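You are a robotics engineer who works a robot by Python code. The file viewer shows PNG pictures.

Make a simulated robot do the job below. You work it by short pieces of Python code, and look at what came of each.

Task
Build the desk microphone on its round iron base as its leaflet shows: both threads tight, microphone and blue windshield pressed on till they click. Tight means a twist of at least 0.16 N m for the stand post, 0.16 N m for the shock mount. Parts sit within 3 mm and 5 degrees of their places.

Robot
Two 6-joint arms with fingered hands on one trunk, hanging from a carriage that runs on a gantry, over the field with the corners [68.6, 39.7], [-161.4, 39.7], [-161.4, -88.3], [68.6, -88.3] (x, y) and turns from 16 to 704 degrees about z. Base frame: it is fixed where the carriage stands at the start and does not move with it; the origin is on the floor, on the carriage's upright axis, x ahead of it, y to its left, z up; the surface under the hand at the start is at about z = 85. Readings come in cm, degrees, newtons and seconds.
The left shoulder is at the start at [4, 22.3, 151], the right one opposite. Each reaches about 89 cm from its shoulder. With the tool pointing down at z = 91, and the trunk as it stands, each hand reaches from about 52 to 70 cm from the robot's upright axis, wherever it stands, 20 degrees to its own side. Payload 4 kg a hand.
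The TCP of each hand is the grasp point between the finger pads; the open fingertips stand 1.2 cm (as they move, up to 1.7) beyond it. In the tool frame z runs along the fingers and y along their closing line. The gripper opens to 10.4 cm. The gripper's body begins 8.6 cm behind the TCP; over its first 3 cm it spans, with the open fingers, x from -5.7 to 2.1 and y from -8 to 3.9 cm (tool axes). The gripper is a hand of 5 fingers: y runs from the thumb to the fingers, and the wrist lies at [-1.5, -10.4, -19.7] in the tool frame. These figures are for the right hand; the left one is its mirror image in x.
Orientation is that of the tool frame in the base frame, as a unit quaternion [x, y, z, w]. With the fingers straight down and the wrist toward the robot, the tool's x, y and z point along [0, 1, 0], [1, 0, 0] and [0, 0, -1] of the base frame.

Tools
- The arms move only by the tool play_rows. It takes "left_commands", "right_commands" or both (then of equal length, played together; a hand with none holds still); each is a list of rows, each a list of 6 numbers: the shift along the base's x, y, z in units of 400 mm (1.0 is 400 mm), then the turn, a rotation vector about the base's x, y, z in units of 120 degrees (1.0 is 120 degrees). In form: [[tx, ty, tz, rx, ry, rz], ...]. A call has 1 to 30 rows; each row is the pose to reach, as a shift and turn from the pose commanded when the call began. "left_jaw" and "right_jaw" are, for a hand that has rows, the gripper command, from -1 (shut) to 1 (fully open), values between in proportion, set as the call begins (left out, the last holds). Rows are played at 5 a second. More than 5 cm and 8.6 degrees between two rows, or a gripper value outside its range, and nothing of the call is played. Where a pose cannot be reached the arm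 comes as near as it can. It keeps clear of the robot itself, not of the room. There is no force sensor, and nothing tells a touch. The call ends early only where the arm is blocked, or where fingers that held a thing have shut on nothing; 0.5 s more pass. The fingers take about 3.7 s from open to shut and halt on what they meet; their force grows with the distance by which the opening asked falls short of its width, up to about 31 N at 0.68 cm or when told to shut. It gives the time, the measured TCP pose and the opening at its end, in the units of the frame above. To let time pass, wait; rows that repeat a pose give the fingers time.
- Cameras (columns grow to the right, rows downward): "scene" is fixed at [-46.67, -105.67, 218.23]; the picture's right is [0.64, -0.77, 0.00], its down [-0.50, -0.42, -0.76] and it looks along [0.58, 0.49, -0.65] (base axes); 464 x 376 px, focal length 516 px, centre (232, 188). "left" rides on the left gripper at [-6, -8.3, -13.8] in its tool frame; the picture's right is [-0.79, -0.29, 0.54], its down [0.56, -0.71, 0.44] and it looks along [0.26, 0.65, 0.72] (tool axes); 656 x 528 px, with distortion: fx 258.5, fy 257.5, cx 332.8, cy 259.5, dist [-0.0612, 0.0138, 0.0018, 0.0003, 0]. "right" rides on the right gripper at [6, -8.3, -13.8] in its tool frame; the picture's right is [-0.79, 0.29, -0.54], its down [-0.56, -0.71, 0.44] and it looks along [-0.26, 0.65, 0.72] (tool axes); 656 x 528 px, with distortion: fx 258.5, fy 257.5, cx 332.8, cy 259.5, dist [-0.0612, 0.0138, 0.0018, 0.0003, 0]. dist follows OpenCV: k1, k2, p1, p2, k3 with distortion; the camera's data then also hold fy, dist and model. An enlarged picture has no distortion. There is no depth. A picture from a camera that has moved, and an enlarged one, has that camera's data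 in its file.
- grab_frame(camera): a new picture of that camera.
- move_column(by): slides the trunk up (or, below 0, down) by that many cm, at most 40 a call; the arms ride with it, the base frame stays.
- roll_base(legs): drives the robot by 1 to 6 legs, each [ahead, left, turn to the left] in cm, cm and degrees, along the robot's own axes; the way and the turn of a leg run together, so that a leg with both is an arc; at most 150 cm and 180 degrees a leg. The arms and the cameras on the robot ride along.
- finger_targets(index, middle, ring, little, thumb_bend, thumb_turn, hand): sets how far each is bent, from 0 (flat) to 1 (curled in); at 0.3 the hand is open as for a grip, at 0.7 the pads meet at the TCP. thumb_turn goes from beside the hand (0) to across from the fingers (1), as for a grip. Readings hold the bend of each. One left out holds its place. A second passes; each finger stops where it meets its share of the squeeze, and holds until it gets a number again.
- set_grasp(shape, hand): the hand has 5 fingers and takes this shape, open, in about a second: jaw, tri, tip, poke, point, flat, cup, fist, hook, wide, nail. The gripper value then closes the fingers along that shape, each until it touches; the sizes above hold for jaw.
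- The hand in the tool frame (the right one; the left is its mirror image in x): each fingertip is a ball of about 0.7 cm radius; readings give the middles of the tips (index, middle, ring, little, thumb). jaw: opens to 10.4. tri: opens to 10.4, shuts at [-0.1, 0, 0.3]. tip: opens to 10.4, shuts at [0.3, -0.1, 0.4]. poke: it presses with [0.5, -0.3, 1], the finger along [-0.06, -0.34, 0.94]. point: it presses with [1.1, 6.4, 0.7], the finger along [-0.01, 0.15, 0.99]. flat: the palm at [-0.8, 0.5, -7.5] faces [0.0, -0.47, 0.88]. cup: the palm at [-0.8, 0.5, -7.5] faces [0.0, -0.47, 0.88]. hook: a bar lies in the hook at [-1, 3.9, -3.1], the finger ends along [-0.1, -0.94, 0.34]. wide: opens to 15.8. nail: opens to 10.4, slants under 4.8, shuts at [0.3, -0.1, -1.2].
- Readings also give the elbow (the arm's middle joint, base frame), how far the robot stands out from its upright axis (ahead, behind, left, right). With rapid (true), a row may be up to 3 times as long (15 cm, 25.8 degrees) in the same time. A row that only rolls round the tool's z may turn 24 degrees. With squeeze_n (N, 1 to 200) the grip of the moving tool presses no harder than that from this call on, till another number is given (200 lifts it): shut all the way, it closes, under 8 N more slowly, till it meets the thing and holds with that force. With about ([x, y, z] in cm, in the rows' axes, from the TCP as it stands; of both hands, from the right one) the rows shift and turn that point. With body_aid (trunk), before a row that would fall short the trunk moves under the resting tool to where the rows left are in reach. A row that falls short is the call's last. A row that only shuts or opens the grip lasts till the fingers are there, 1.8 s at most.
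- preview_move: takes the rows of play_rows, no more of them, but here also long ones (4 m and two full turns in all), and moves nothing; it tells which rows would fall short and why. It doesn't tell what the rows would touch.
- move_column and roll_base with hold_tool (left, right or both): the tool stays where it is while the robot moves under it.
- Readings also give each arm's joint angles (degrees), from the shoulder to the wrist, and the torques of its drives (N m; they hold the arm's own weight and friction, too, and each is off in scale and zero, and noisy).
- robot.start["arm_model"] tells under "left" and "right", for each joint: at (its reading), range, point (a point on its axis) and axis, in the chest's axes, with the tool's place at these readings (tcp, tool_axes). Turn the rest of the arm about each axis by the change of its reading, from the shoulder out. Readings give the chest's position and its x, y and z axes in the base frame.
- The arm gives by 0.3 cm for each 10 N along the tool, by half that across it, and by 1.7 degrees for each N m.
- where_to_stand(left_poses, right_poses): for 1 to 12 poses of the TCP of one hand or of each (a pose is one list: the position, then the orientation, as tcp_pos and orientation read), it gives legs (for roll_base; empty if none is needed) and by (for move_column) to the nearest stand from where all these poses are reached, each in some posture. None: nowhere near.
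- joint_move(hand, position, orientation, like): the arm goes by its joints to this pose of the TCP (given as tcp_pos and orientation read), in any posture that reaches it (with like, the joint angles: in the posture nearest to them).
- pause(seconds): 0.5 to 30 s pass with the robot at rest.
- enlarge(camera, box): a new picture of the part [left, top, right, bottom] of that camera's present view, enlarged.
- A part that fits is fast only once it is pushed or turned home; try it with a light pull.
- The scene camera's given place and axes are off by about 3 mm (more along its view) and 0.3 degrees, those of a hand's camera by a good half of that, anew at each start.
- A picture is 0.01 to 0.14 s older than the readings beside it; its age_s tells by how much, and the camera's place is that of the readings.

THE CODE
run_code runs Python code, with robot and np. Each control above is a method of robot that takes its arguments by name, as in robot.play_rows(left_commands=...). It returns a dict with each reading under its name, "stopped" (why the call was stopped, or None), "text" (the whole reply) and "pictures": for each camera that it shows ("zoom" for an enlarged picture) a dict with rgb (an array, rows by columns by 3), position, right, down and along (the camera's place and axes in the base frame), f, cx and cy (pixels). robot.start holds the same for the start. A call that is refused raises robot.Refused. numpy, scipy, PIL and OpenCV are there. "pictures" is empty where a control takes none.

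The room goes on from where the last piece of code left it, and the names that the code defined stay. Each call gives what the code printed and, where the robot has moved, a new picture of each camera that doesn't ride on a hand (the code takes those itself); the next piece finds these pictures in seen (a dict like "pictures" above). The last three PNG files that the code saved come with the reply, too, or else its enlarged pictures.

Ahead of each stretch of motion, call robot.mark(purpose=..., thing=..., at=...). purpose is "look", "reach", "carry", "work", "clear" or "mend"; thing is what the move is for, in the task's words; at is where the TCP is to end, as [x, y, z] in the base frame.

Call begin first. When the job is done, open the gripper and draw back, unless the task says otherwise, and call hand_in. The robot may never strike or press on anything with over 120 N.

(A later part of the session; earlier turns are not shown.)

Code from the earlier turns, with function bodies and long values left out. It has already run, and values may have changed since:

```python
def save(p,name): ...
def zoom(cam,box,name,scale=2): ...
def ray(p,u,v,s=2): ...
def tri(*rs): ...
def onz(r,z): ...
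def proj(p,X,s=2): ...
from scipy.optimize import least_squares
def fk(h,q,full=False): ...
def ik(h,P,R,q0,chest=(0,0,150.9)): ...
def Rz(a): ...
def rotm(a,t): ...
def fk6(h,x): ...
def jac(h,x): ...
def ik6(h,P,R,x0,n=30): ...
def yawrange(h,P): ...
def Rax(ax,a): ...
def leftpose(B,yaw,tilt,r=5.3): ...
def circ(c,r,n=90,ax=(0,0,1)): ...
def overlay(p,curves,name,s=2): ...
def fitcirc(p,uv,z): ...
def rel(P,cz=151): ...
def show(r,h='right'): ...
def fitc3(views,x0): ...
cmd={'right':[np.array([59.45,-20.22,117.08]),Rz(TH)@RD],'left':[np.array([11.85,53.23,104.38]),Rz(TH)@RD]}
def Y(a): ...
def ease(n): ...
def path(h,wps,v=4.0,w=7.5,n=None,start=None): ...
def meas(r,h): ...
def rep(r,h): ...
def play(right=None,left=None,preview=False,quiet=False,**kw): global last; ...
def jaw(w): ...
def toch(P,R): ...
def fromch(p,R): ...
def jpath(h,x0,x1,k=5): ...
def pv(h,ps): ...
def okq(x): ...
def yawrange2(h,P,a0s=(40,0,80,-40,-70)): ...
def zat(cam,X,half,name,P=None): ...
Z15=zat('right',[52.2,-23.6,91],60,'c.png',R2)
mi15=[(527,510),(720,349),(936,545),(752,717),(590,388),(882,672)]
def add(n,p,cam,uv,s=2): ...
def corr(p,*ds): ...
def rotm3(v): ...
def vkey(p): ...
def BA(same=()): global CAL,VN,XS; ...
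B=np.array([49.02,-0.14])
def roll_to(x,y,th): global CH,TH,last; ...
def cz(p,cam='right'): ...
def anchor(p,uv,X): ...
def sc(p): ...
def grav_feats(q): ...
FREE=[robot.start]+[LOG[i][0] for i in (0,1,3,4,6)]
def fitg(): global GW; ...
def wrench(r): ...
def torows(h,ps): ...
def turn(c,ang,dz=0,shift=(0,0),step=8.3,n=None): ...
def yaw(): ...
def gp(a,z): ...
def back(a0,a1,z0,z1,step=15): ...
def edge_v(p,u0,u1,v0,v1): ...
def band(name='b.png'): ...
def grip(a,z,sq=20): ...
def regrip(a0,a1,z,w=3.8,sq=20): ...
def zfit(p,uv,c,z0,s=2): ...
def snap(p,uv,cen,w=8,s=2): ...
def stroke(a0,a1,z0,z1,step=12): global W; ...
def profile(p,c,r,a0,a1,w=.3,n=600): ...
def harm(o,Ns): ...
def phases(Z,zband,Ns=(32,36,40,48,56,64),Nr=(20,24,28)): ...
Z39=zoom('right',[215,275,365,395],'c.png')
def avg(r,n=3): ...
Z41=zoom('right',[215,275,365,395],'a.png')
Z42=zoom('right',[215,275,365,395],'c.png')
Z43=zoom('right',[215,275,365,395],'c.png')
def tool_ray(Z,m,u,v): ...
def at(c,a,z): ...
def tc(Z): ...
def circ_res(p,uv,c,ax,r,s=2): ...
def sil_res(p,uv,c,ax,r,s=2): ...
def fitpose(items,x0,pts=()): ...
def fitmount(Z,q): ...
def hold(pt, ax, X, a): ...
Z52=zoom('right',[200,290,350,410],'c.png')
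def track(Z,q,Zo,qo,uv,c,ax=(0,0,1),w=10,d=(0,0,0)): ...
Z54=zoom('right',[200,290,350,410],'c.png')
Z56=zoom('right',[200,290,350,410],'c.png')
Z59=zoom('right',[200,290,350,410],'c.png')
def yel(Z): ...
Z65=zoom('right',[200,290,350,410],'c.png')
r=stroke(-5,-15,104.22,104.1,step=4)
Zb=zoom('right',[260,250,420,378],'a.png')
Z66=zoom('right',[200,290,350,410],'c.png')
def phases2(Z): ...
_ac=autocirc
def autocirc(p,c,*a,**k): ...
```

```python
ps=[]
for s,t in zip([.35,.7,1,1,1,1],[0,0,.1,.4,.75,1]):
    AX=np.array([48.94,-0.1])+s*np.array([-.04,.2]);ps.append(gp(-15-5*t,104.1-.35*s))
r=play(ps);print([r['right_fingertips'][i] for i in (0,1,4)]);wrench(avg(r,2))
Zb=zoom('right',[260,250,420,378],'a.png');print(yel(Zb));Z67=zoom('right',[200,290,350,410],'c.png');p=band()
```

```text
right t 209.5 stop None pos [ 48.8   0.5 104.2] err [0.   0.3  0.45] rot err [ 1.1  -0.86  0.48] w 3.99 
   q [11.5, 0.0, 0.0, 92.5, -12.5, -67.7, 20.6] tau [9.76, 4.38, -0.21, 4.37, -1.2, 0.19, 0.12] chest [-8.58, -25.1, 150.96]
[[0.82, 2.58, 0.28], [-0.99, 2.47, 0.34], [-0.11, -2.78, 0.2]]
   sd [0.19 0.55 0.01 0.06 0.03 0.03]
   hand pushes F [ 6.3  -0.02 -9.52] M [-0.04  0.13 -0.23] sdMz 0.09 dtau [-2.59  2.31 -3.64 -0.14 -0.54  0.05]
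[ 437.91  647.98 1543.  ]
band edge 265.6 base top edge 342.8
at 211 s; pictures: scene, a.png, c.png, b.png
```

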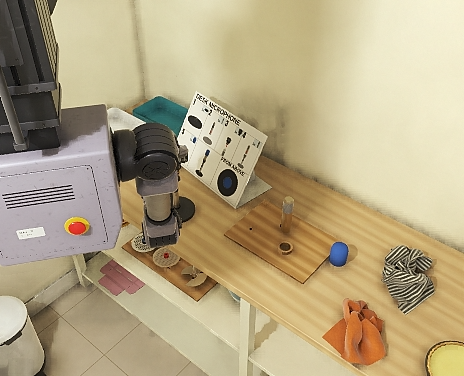

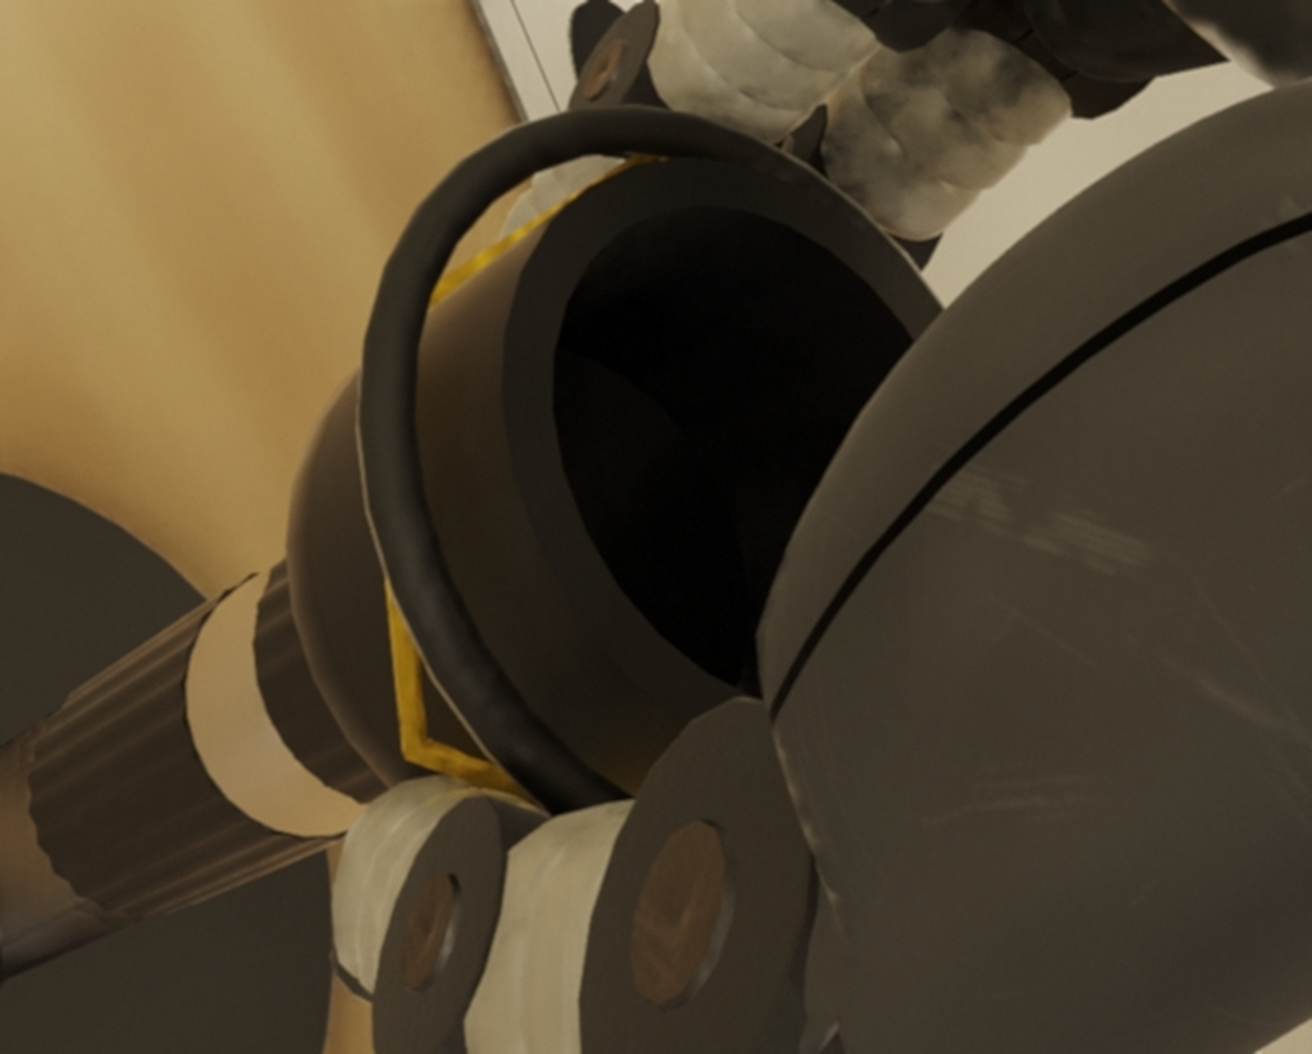

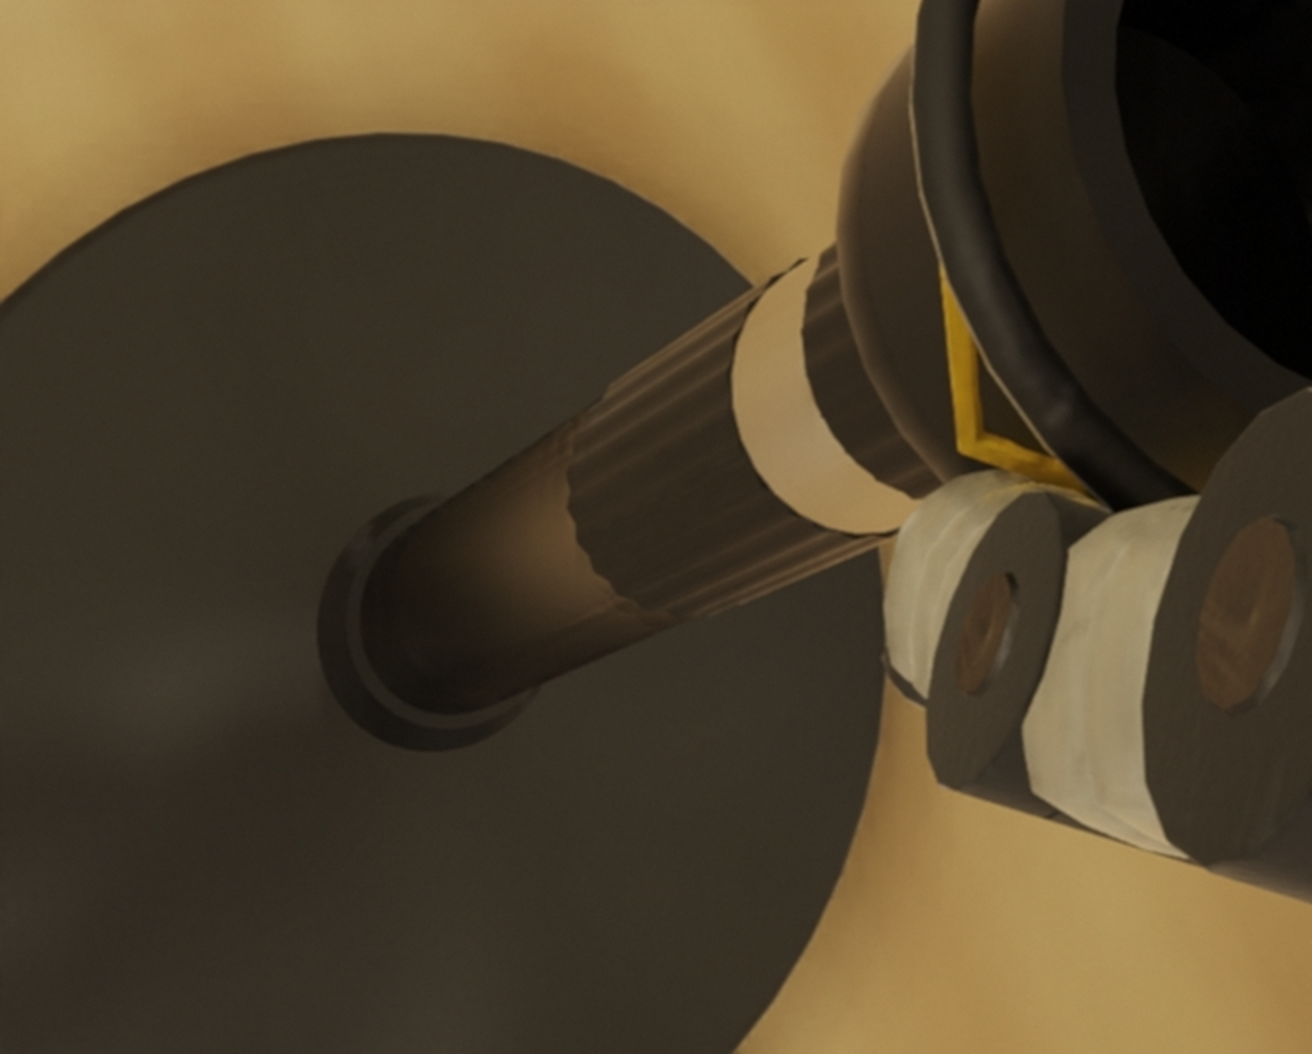

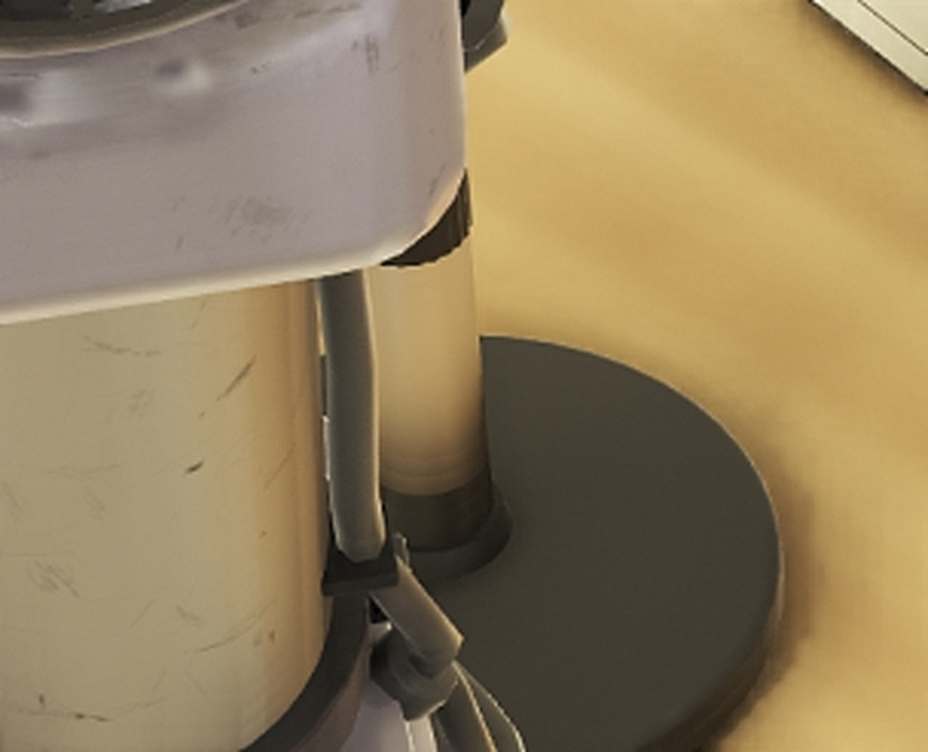

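```python
ps=[];A0=AX.copy()
for s in ease(5):
    AX=A0+s*np.array([-.09,.0]);ps.append(gp(-20-10*s,103.75-.08*s))
r=play(ps);print([r['right_fingertips'][i] for i in (0,1,4)]);wrench(avg(r,2))
Zb=zoom('right',[260,250,420,378],'a.png');print(yel(Zb));Z68=zoom('right',[200,290,350,410],'c.png');p=band()
```

```text
right t 212.0 stop None pos [ 48.8    0.61 104.25] err [0.07 0.39 0.58] rot err [ 1.11 -1.01  0.93] w 3.94 
   q [12.3, -2.7, 0.0, 90.0, -21.2, -68.5, 30.8] tau [8.05, 2.76, 0.03, 4.62, -1.49, -1.02, 0.26] chest [-8.55, -25.05, 150.95]
[[0.73, 2.53, 0.27], [-0.98, 2.67, 0.4], [-0.17, -2.69, 0.15]]
   sd [0.17 0.41 0.07 0.06 0.03 0.03]
   hand pushes F [ 1.89 -4.97 -6.96] M [-0.02  0.16 -0.52] sdMz 0.09 dtau [-4.34  2.5  -3.3  -0.23 -1.65  0.17]
[ 509.85  427.19 1414.  ]
band edge 263.8 base top edge 342.2
at 213 s; pictures: scene, a.png, c.png, b.png
```

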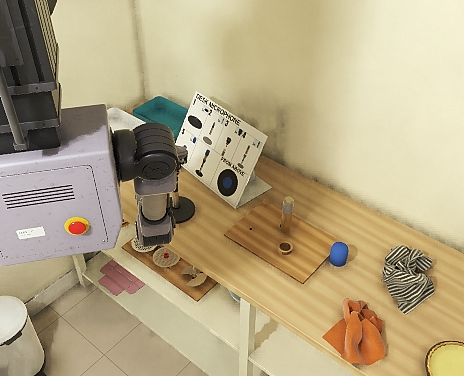

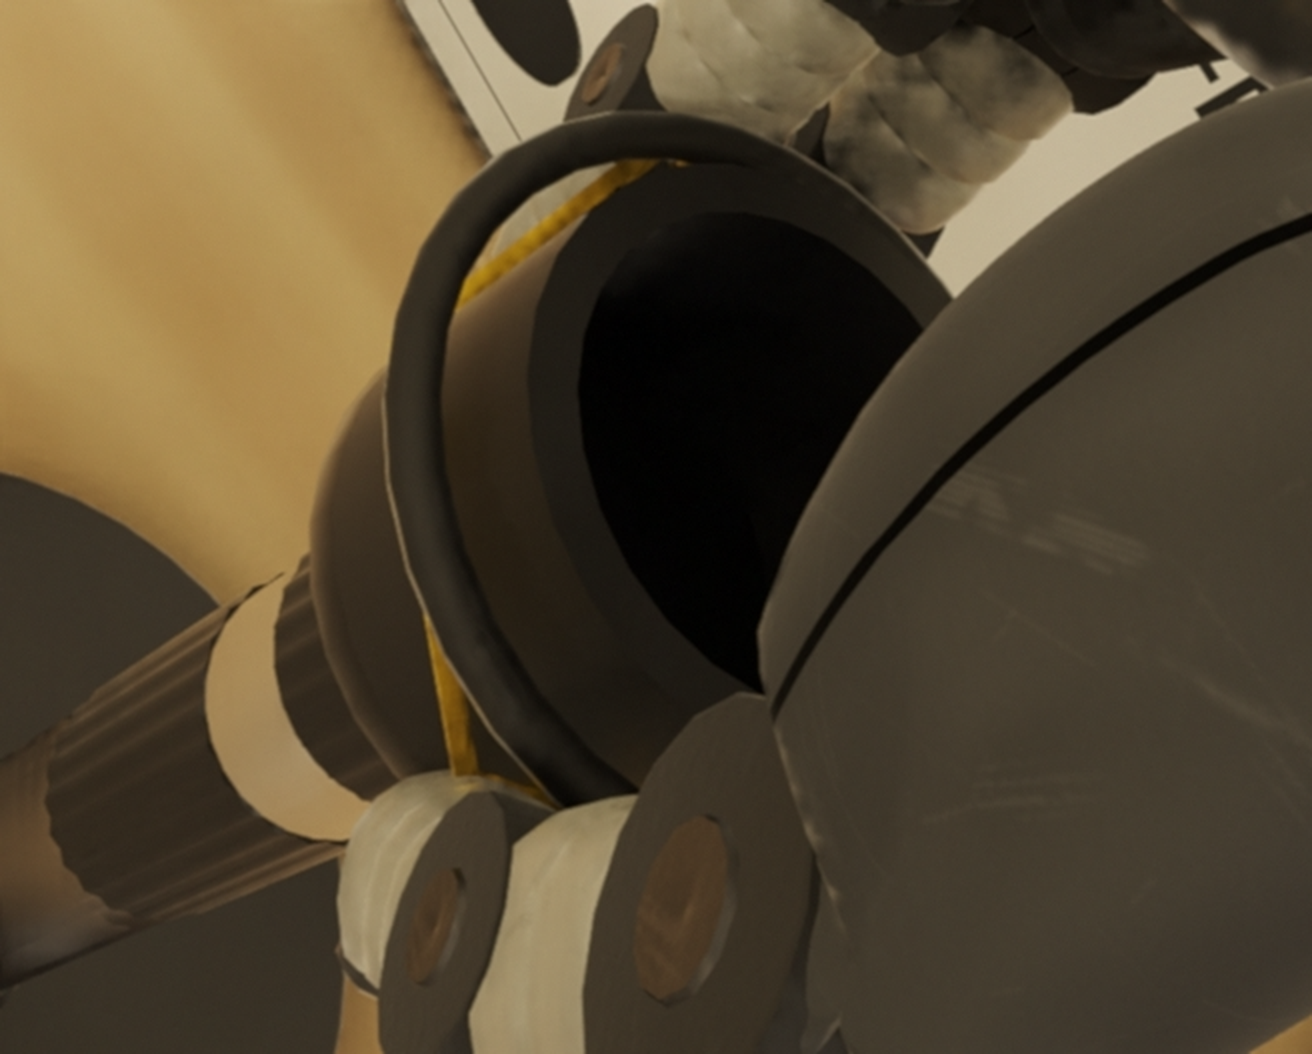

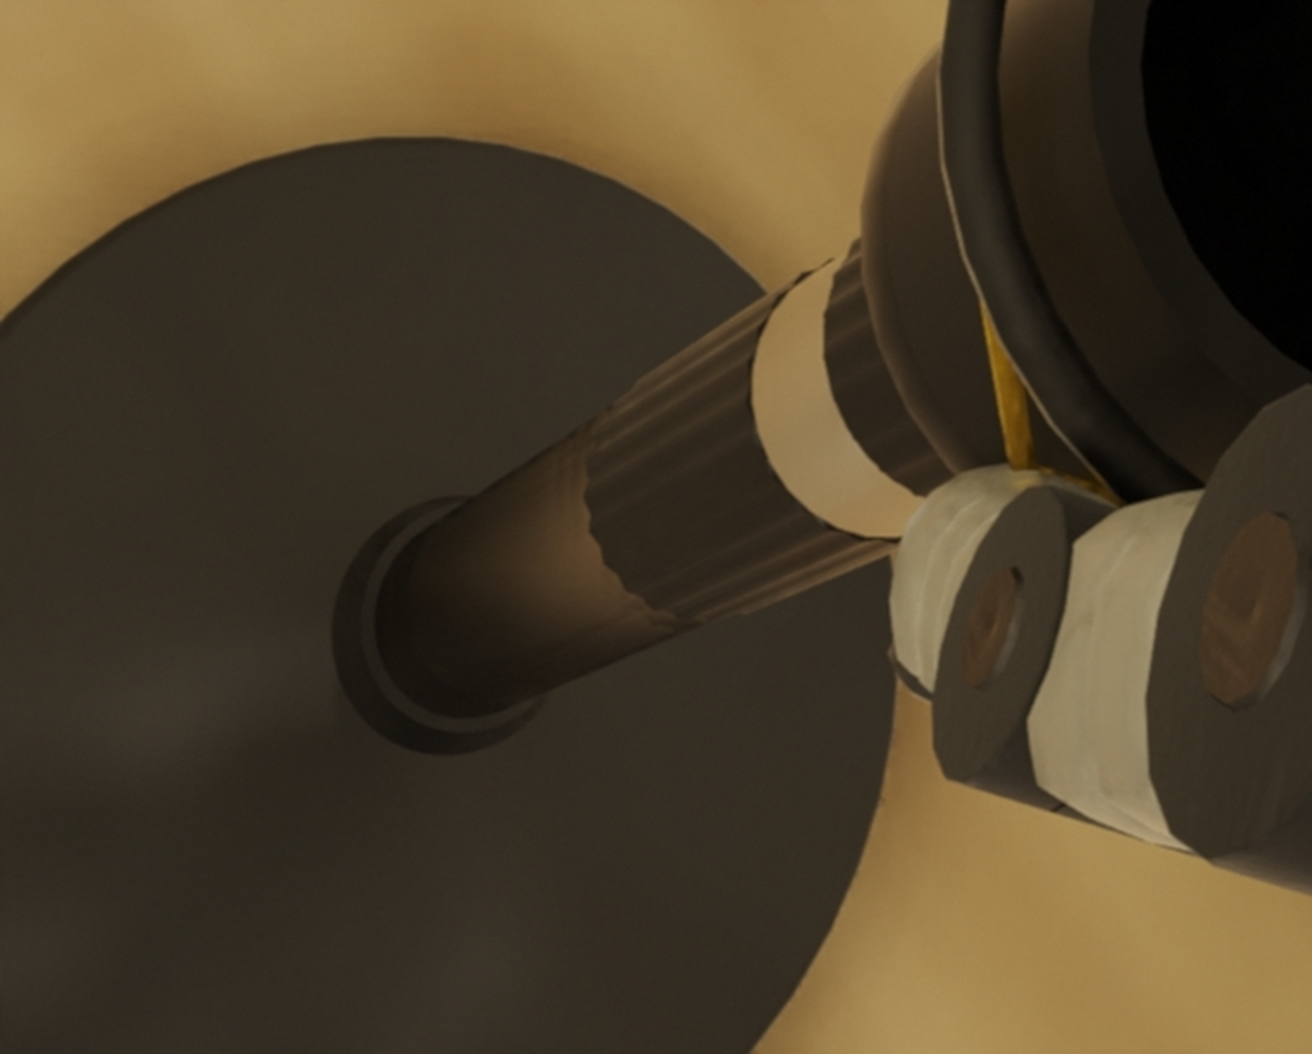

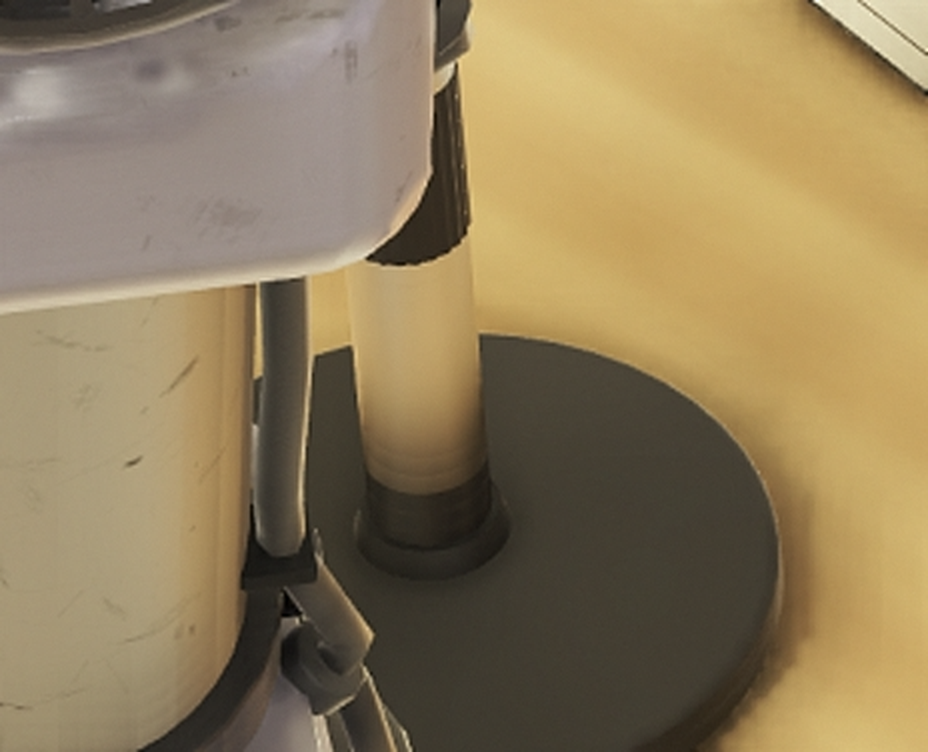

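```python
AX=np.array([49.0,0.3])
robot.mark(purpose='clear',thing='shock mount',at=[49.0,0.3,110.0])
r=play(path('right',[gp(-29,104.4)],n=3)+[gp(-29,104.4)]*3,right_jaw=jaw(8.0))
Z69=zoom('right',[260,250,420,378],'a.png');Z70=zoom('right',[200,290,350,410],'x.jpg');band('x.jpg')
MI=XS['mic'][:2].copy();OFF=np.array([-0.17,0.02,0])
if r['right_gripper_width']>6.7:
    robot.mark(purpose='reach',thing='microphone',at=[66.1,-37.3,98.6])
    ps=path('right',[at(AX,-29,108),at(AX+[.3,-1],-29,110.5),at([53,-9],-29,110.3),at(MI+[.08,-.05],-30,104.3)],v=3.8,w=8)
    print(len(ps),pv('right',ps))
    r=play(ps);FREE.append(r);fitg()
    Z71=zat('right',[*MI,97],75,'b.png');m71=meas(r,'right');R3=robot.grab_frame(camera='right')['pictures']['right'];save(R3,'c.png')
```

```text
right t 214.5 stop None pos [ 48.95   0.48 104.52] err [0.03 0.06 0.12] rot err [ 0.03 -0.16 -0.07] w 7.93 
   q [13.3, -2.4, 0.0, 89.7, -20.5, -70.5, 30.1] tau [12.94, 0.44, -0.11, 7.96, -1.14, 0.63, 0.02] chest [-8.64, -25.07, 151.08]
band edge 263.8 base top edge 342.2
15 every row is in reach
right t 217.9 stop None pos [ 66.16 -37.3  104.33] err [ 0.09 -0.07  0.03] rot err [0.35 0.32 0.1 ] w 7.78 
   q [-39.7, 72.8, 0.0, 88.5, 28.0, -22.8, 66.9] tau [4.32, 15.04, 0.09, 1.54, -0.74, 0.24, -0.01] chest [-8.64, -25.07, 151.08]
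at 218 s; pictures: scene, a.png, b.png, c.png
```

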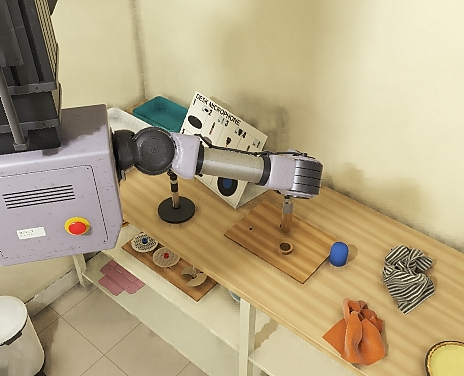

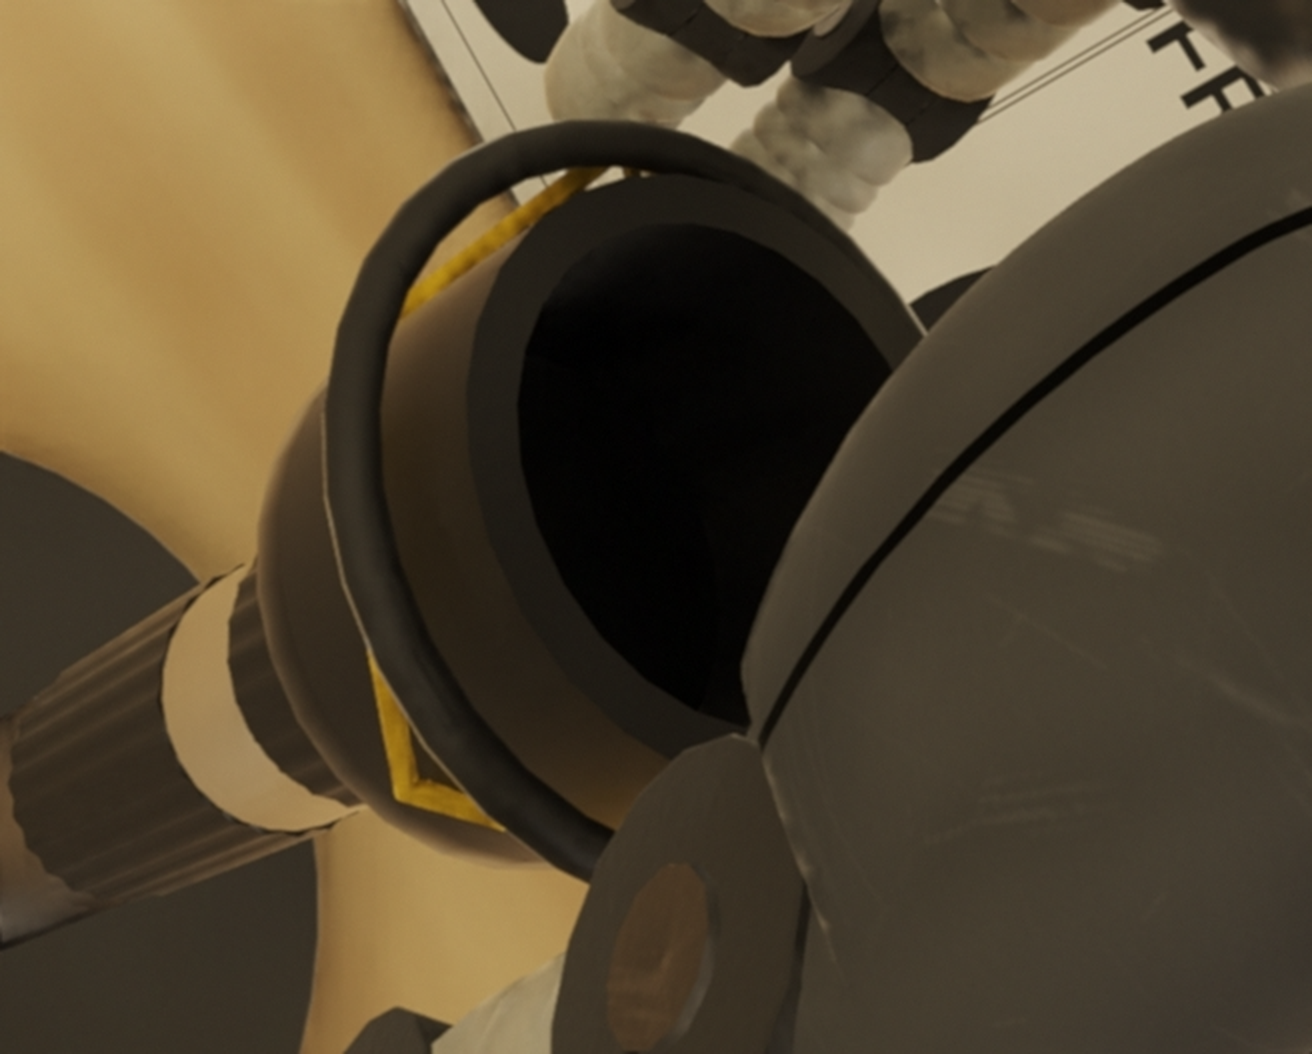

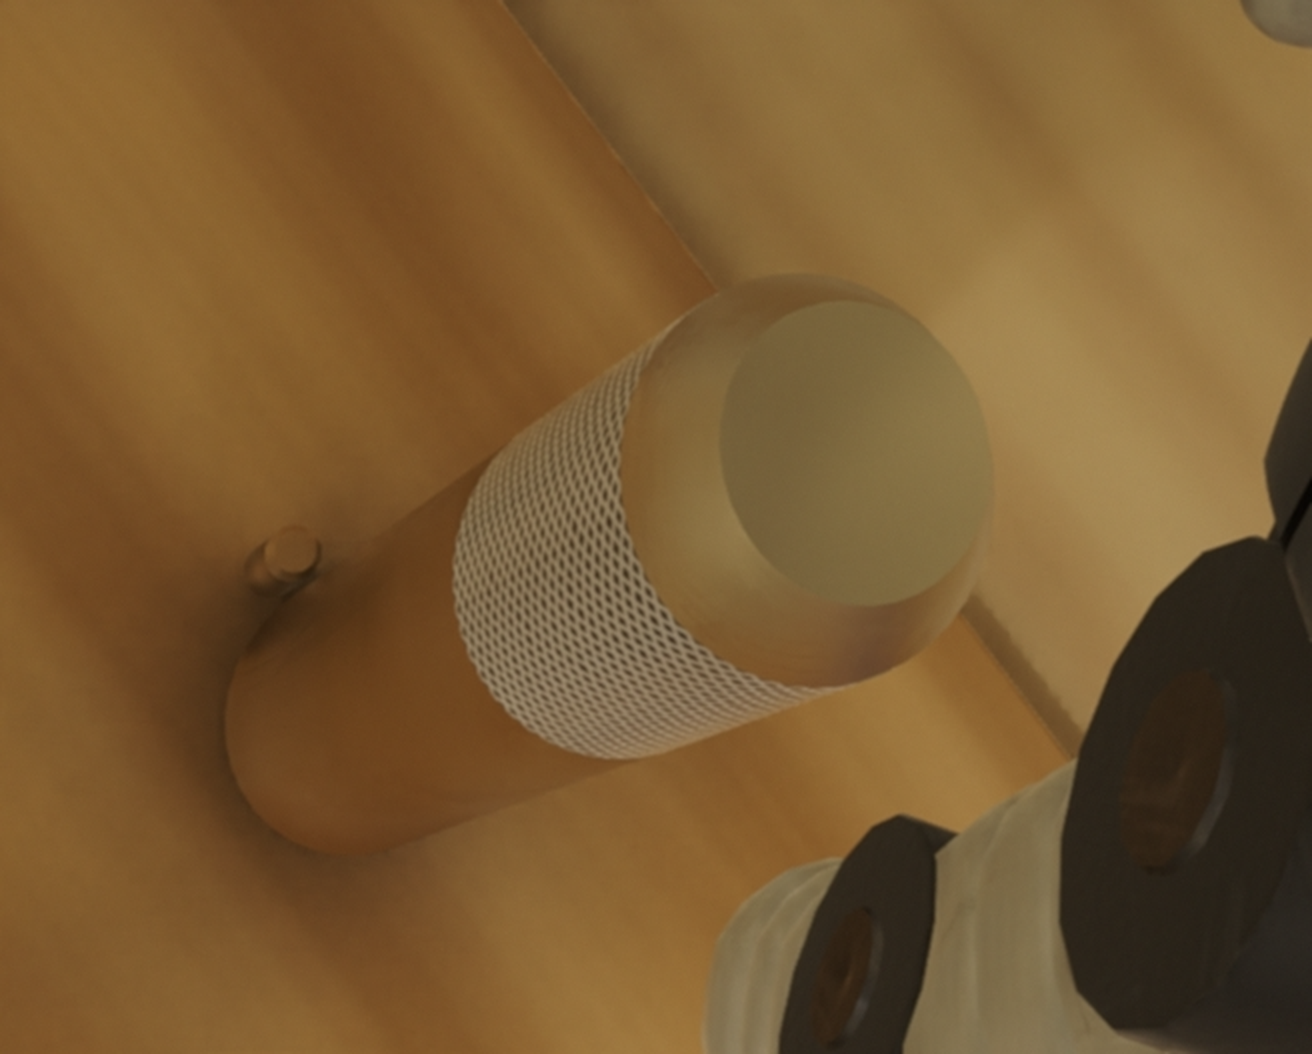

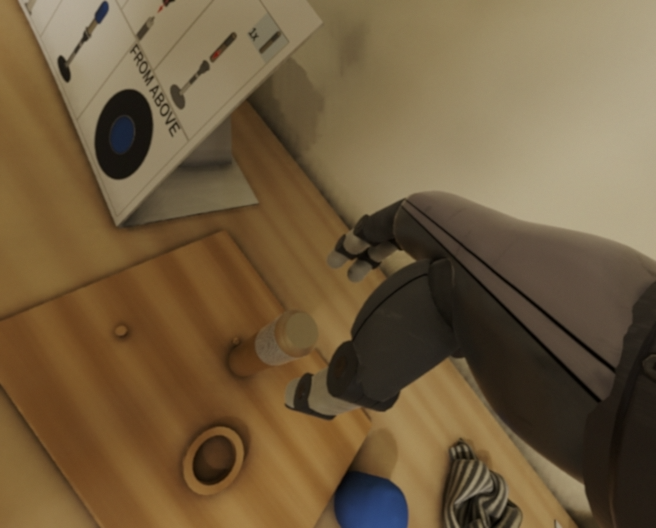

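```python
q=cz(Z71)
mt71=snap(Z71,[(721,440),(758,345),(850,300),(945,350),(992,470),(955,565),(870,606),(770,555)],(857,452),4)
c=fitcirc(q,mt71,101.34)[0];print(c,'tool',fitcirc(tc(Z71),mt71,-3.0))
print('mesh top',zfit(q,[(655,345),(627,410),(622,500),(655,595),(720,662),(800,688)],c[:2],100.5))
print('mesh bot',zfit(q,[(490,462),(462,520),(453,595),(480,678),(540,738),(610,759)],c[:2],96))
print('bot',zfit(q,snap(Z71,[(262,628),(235,672),(225,725),(243,793),(290,840),(350,856)],(350,720),4),c[:2],86.3))
mi69=snap(Z69,[(885,365),(810,275),(690,223),(590,252),(535,330),(518,420),(548,555),(625,668),(700,712)],(740,470),5)
print('mount top',[fitcirc(cz(Z69),mi69,z)[0] for z in (106.75,106.85,106.95)])
c15=fitcirc(cz(Z15),mi15,92.1)[0][:2]
print('floor',zfit(cz(Z15),[(535,492),(650,459),(770,493),(835,570),(850,640)],c15,89))
Z72=zat('scene',[*B,100],30,'a.png');Z73=zoom('right',[310,430,432,528],'b.png')
```

```text
[ 66.14 -37.28   1.3 ] tool (array([0.14, 0.13, 1.3 ]), np.float64(0.02174894165026897))
mesh top (array([100.43,   1.84]), np.float64(0.019))
mesh bot (array([95.99,  1.83]), np.float64(0.013))
bot (array([86.65,  1.8 ]), np.float64(0.016))
mount top [array([49.39,  0.32,  1.92]), array([49.3 ,  0.34,  1.9 ]), array([49.22,  0.36,  1.88])]
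floor (array([89.22,  1.89]), np.float64(0.025))
at 218 s; pictures: a.png, b.png
```

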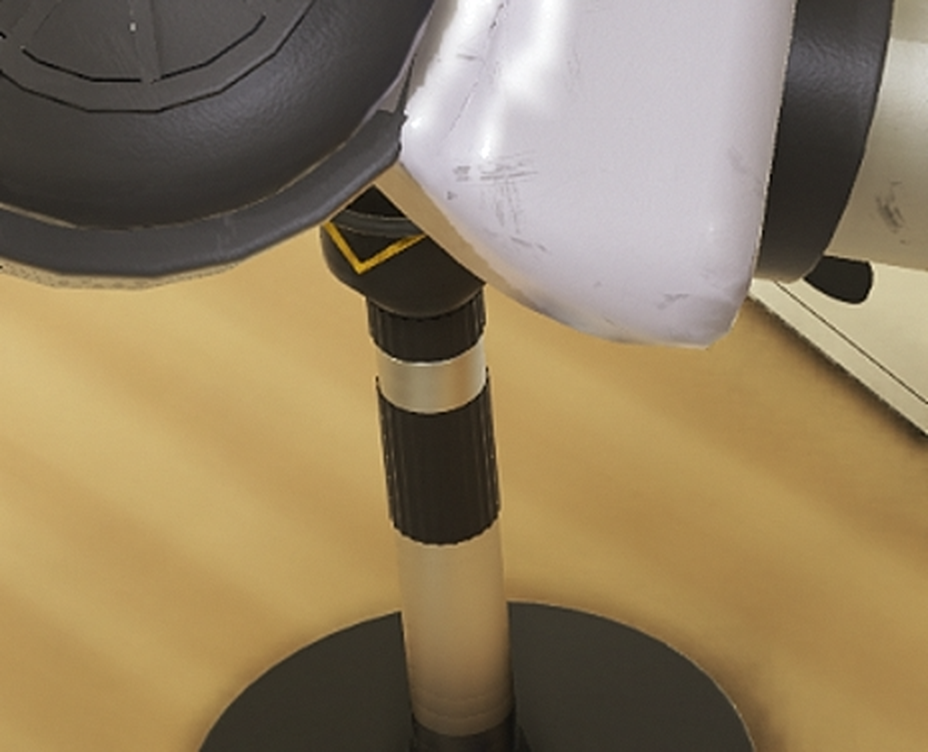

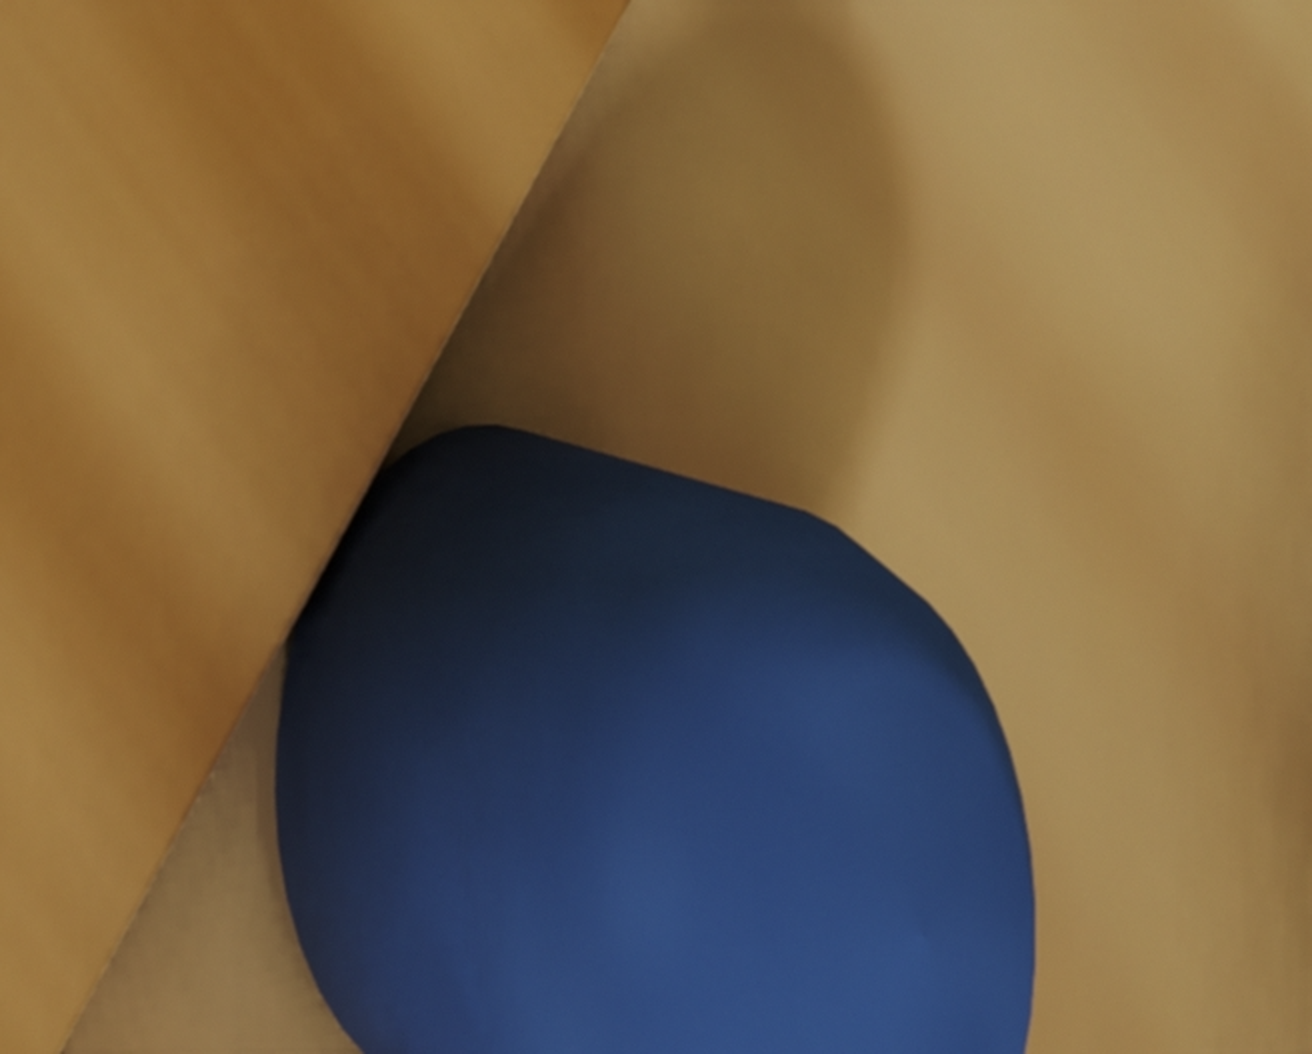

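```python
P,R=cmd['right']
r=play(path('right',[(np.array([P[0]-.22,P[1]+.2,98.65]),R)],v=2),right_jaw=jaw(5.0))
Z74=zoom('right',[215,255,385,392],'a.png');m74=meas(r,'right')
q=tc(Z74);print(autocirc(q,[-.2,-.06,-12.3],1.8,-60,50,w=20,fixr=True)[:2])
overlay(q,[circ([-.2,-.06,2.7],1.3),circ([-.2,-.06,1.8],1.83),circ([-.2,-.06,-2.65],1.83),circ([-.2,-.06,-12.3],1.8)],'b.png')
```

```text
right t 219.4 stop None pos [ 65.81 -37.23  98.75] err [-0.04 -0.2   0.1 ] rot err [0.13 0.19 0.1 ] w 4.91 
   q [-23.1, 55.5, 0.0, 81.2, 32.8, -29.7, 40.9] tau [3.02, 16.61, 0.23, 3.95, -0.99, 0.54, 0.09] chest [-8.64, -25.06, 151.08]
(array([ -0.34,  -0.23, -12.3 ]), np.float64(1.8000048092987218))
at 219 s; pictures: scene, a.png, b.png
```

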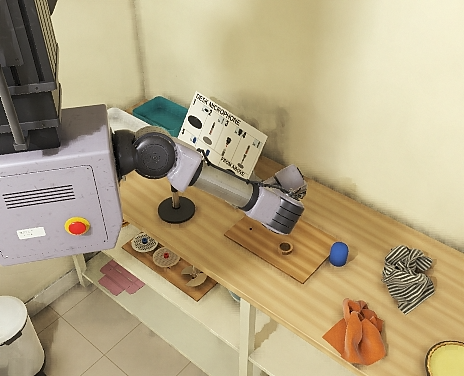

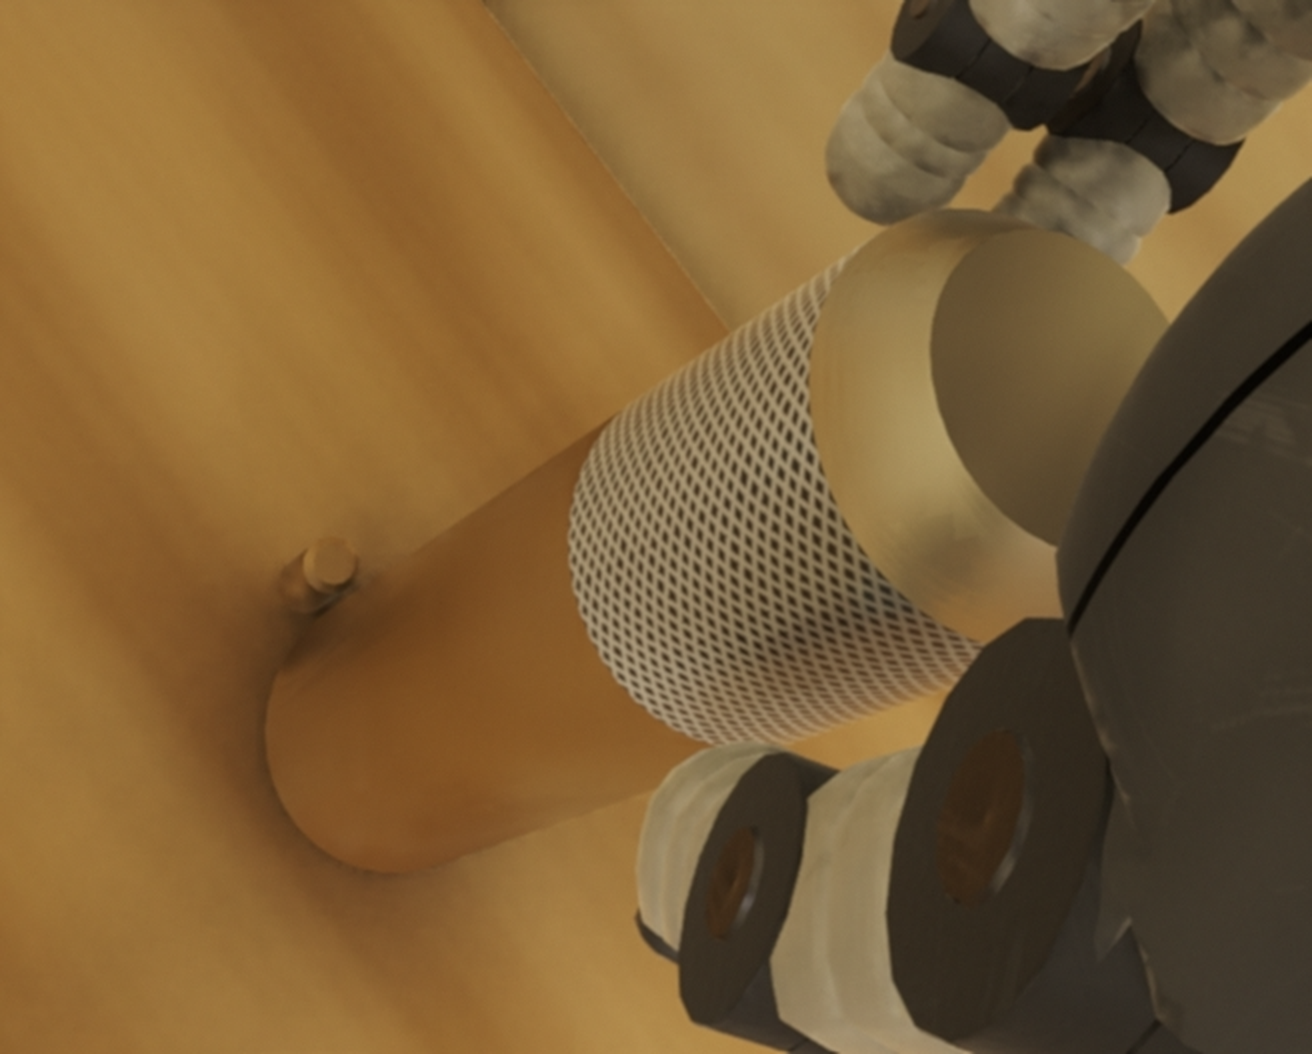

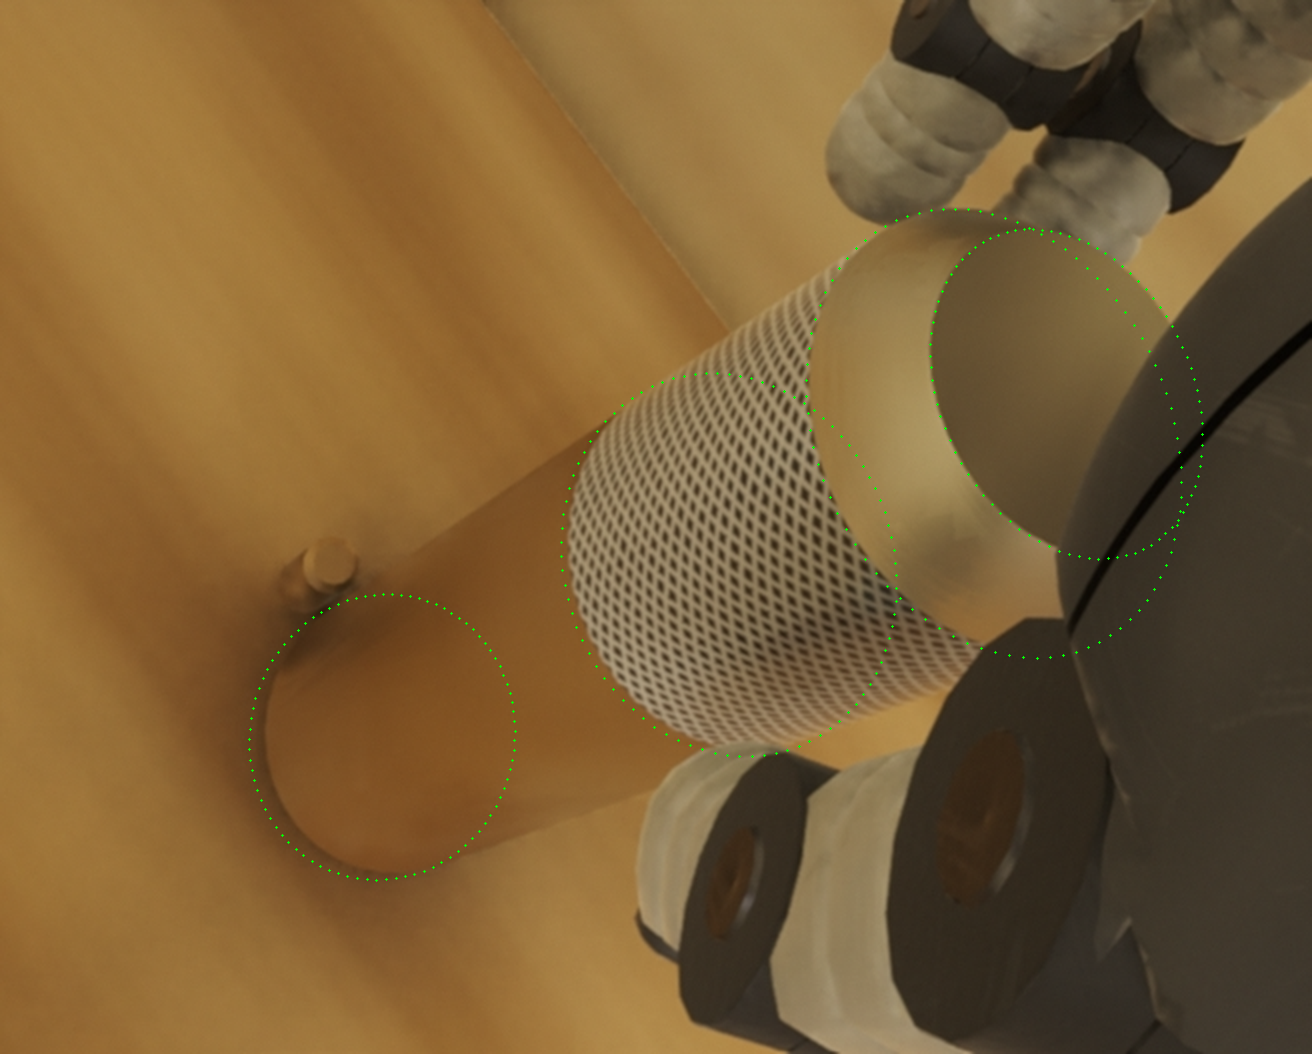

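```python
mt74=[(1160,310),(1105,252),(1035,229),(970,255),(935,315),(935,400),(975,482),(1045,540)]
mb74=[(300,632),(275,675),(265,735),(283,803),(330,855),(390,873)]
q=cz(Z74);c=fitcirc(q,snap(Z74,mt74,(1065,395),4),101.34)[0];print(c)
zb=zfit(q,snap(Z74,mb74,(395,730),4),c[:2],86.6);print(zb);MH=zb[0][0]-101.34;MR=zb[0][1];MT=c[2]
def fitmic(Z,q,w=8):
    c,ax=fitpose([(q,snap(Z,mt74,(1065,395),w),0,MT),(q,snap(Z,mb74,(395,730),w),MH,MR)],onz(ray(q,1065,395),q['position'][2]-11));return c,ax
fitmic(Z74,tc(Z74))
r=play([tuple(cmd['right'])]*4,right_jaw=-1,squeeze_n=31);wrench(r);print(r['right_fingertips'])
Z75=zoom('right',[215,255,385,392],'a.png');ct,axt=fitmic(Z75,tc(Z75),14)
```

```text
[ 66.27 -37.28   1.31]
(array([86.85,  1.85]), np.float64(0.039))
  fit [-0.26 -0.18  2.56] tilt [0.1  0.07] maxres 0.028 sd [0.01 0.02 0.03 0.04 0.07]
right t 221.3 stop None pos [ 65.79 -37.18  98.65] err [-0.06 -0.15  0.  ] rot err [0.13 0.19 0.1 ] w 2.43 
   q [-23.3, 55.4, 0.0, 81.2, 32.6, -29.6, 41.2] tau [3.34, 17.23, 0.11, 3.37, -0.93, 0.47, 0.01] chest [-8.64, -25.06, 151.08]
   hand pushes F [-1.66 -1.81  3.19] M [0.13 0.09 0.1 ] sdMz 0.09 dtau [-0.35  1.29 -0.15  0.03 -0.07 -0.03]
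[[0.73, 1.84, 0.43], [-1.01, 1.96, 0.34], [-2.67, -0.66, -6.3], [-4.14, -1.0, -6.76], [-0.03, -2.12, 0.21]]
  fit [-0.43 -0.42  2.22] tilt [-0.24 -0.34] maxres 0.120 sd [0.01 0.02 0.03 0.04 0.07]
at 221 s; pictures: scene, a.png
```

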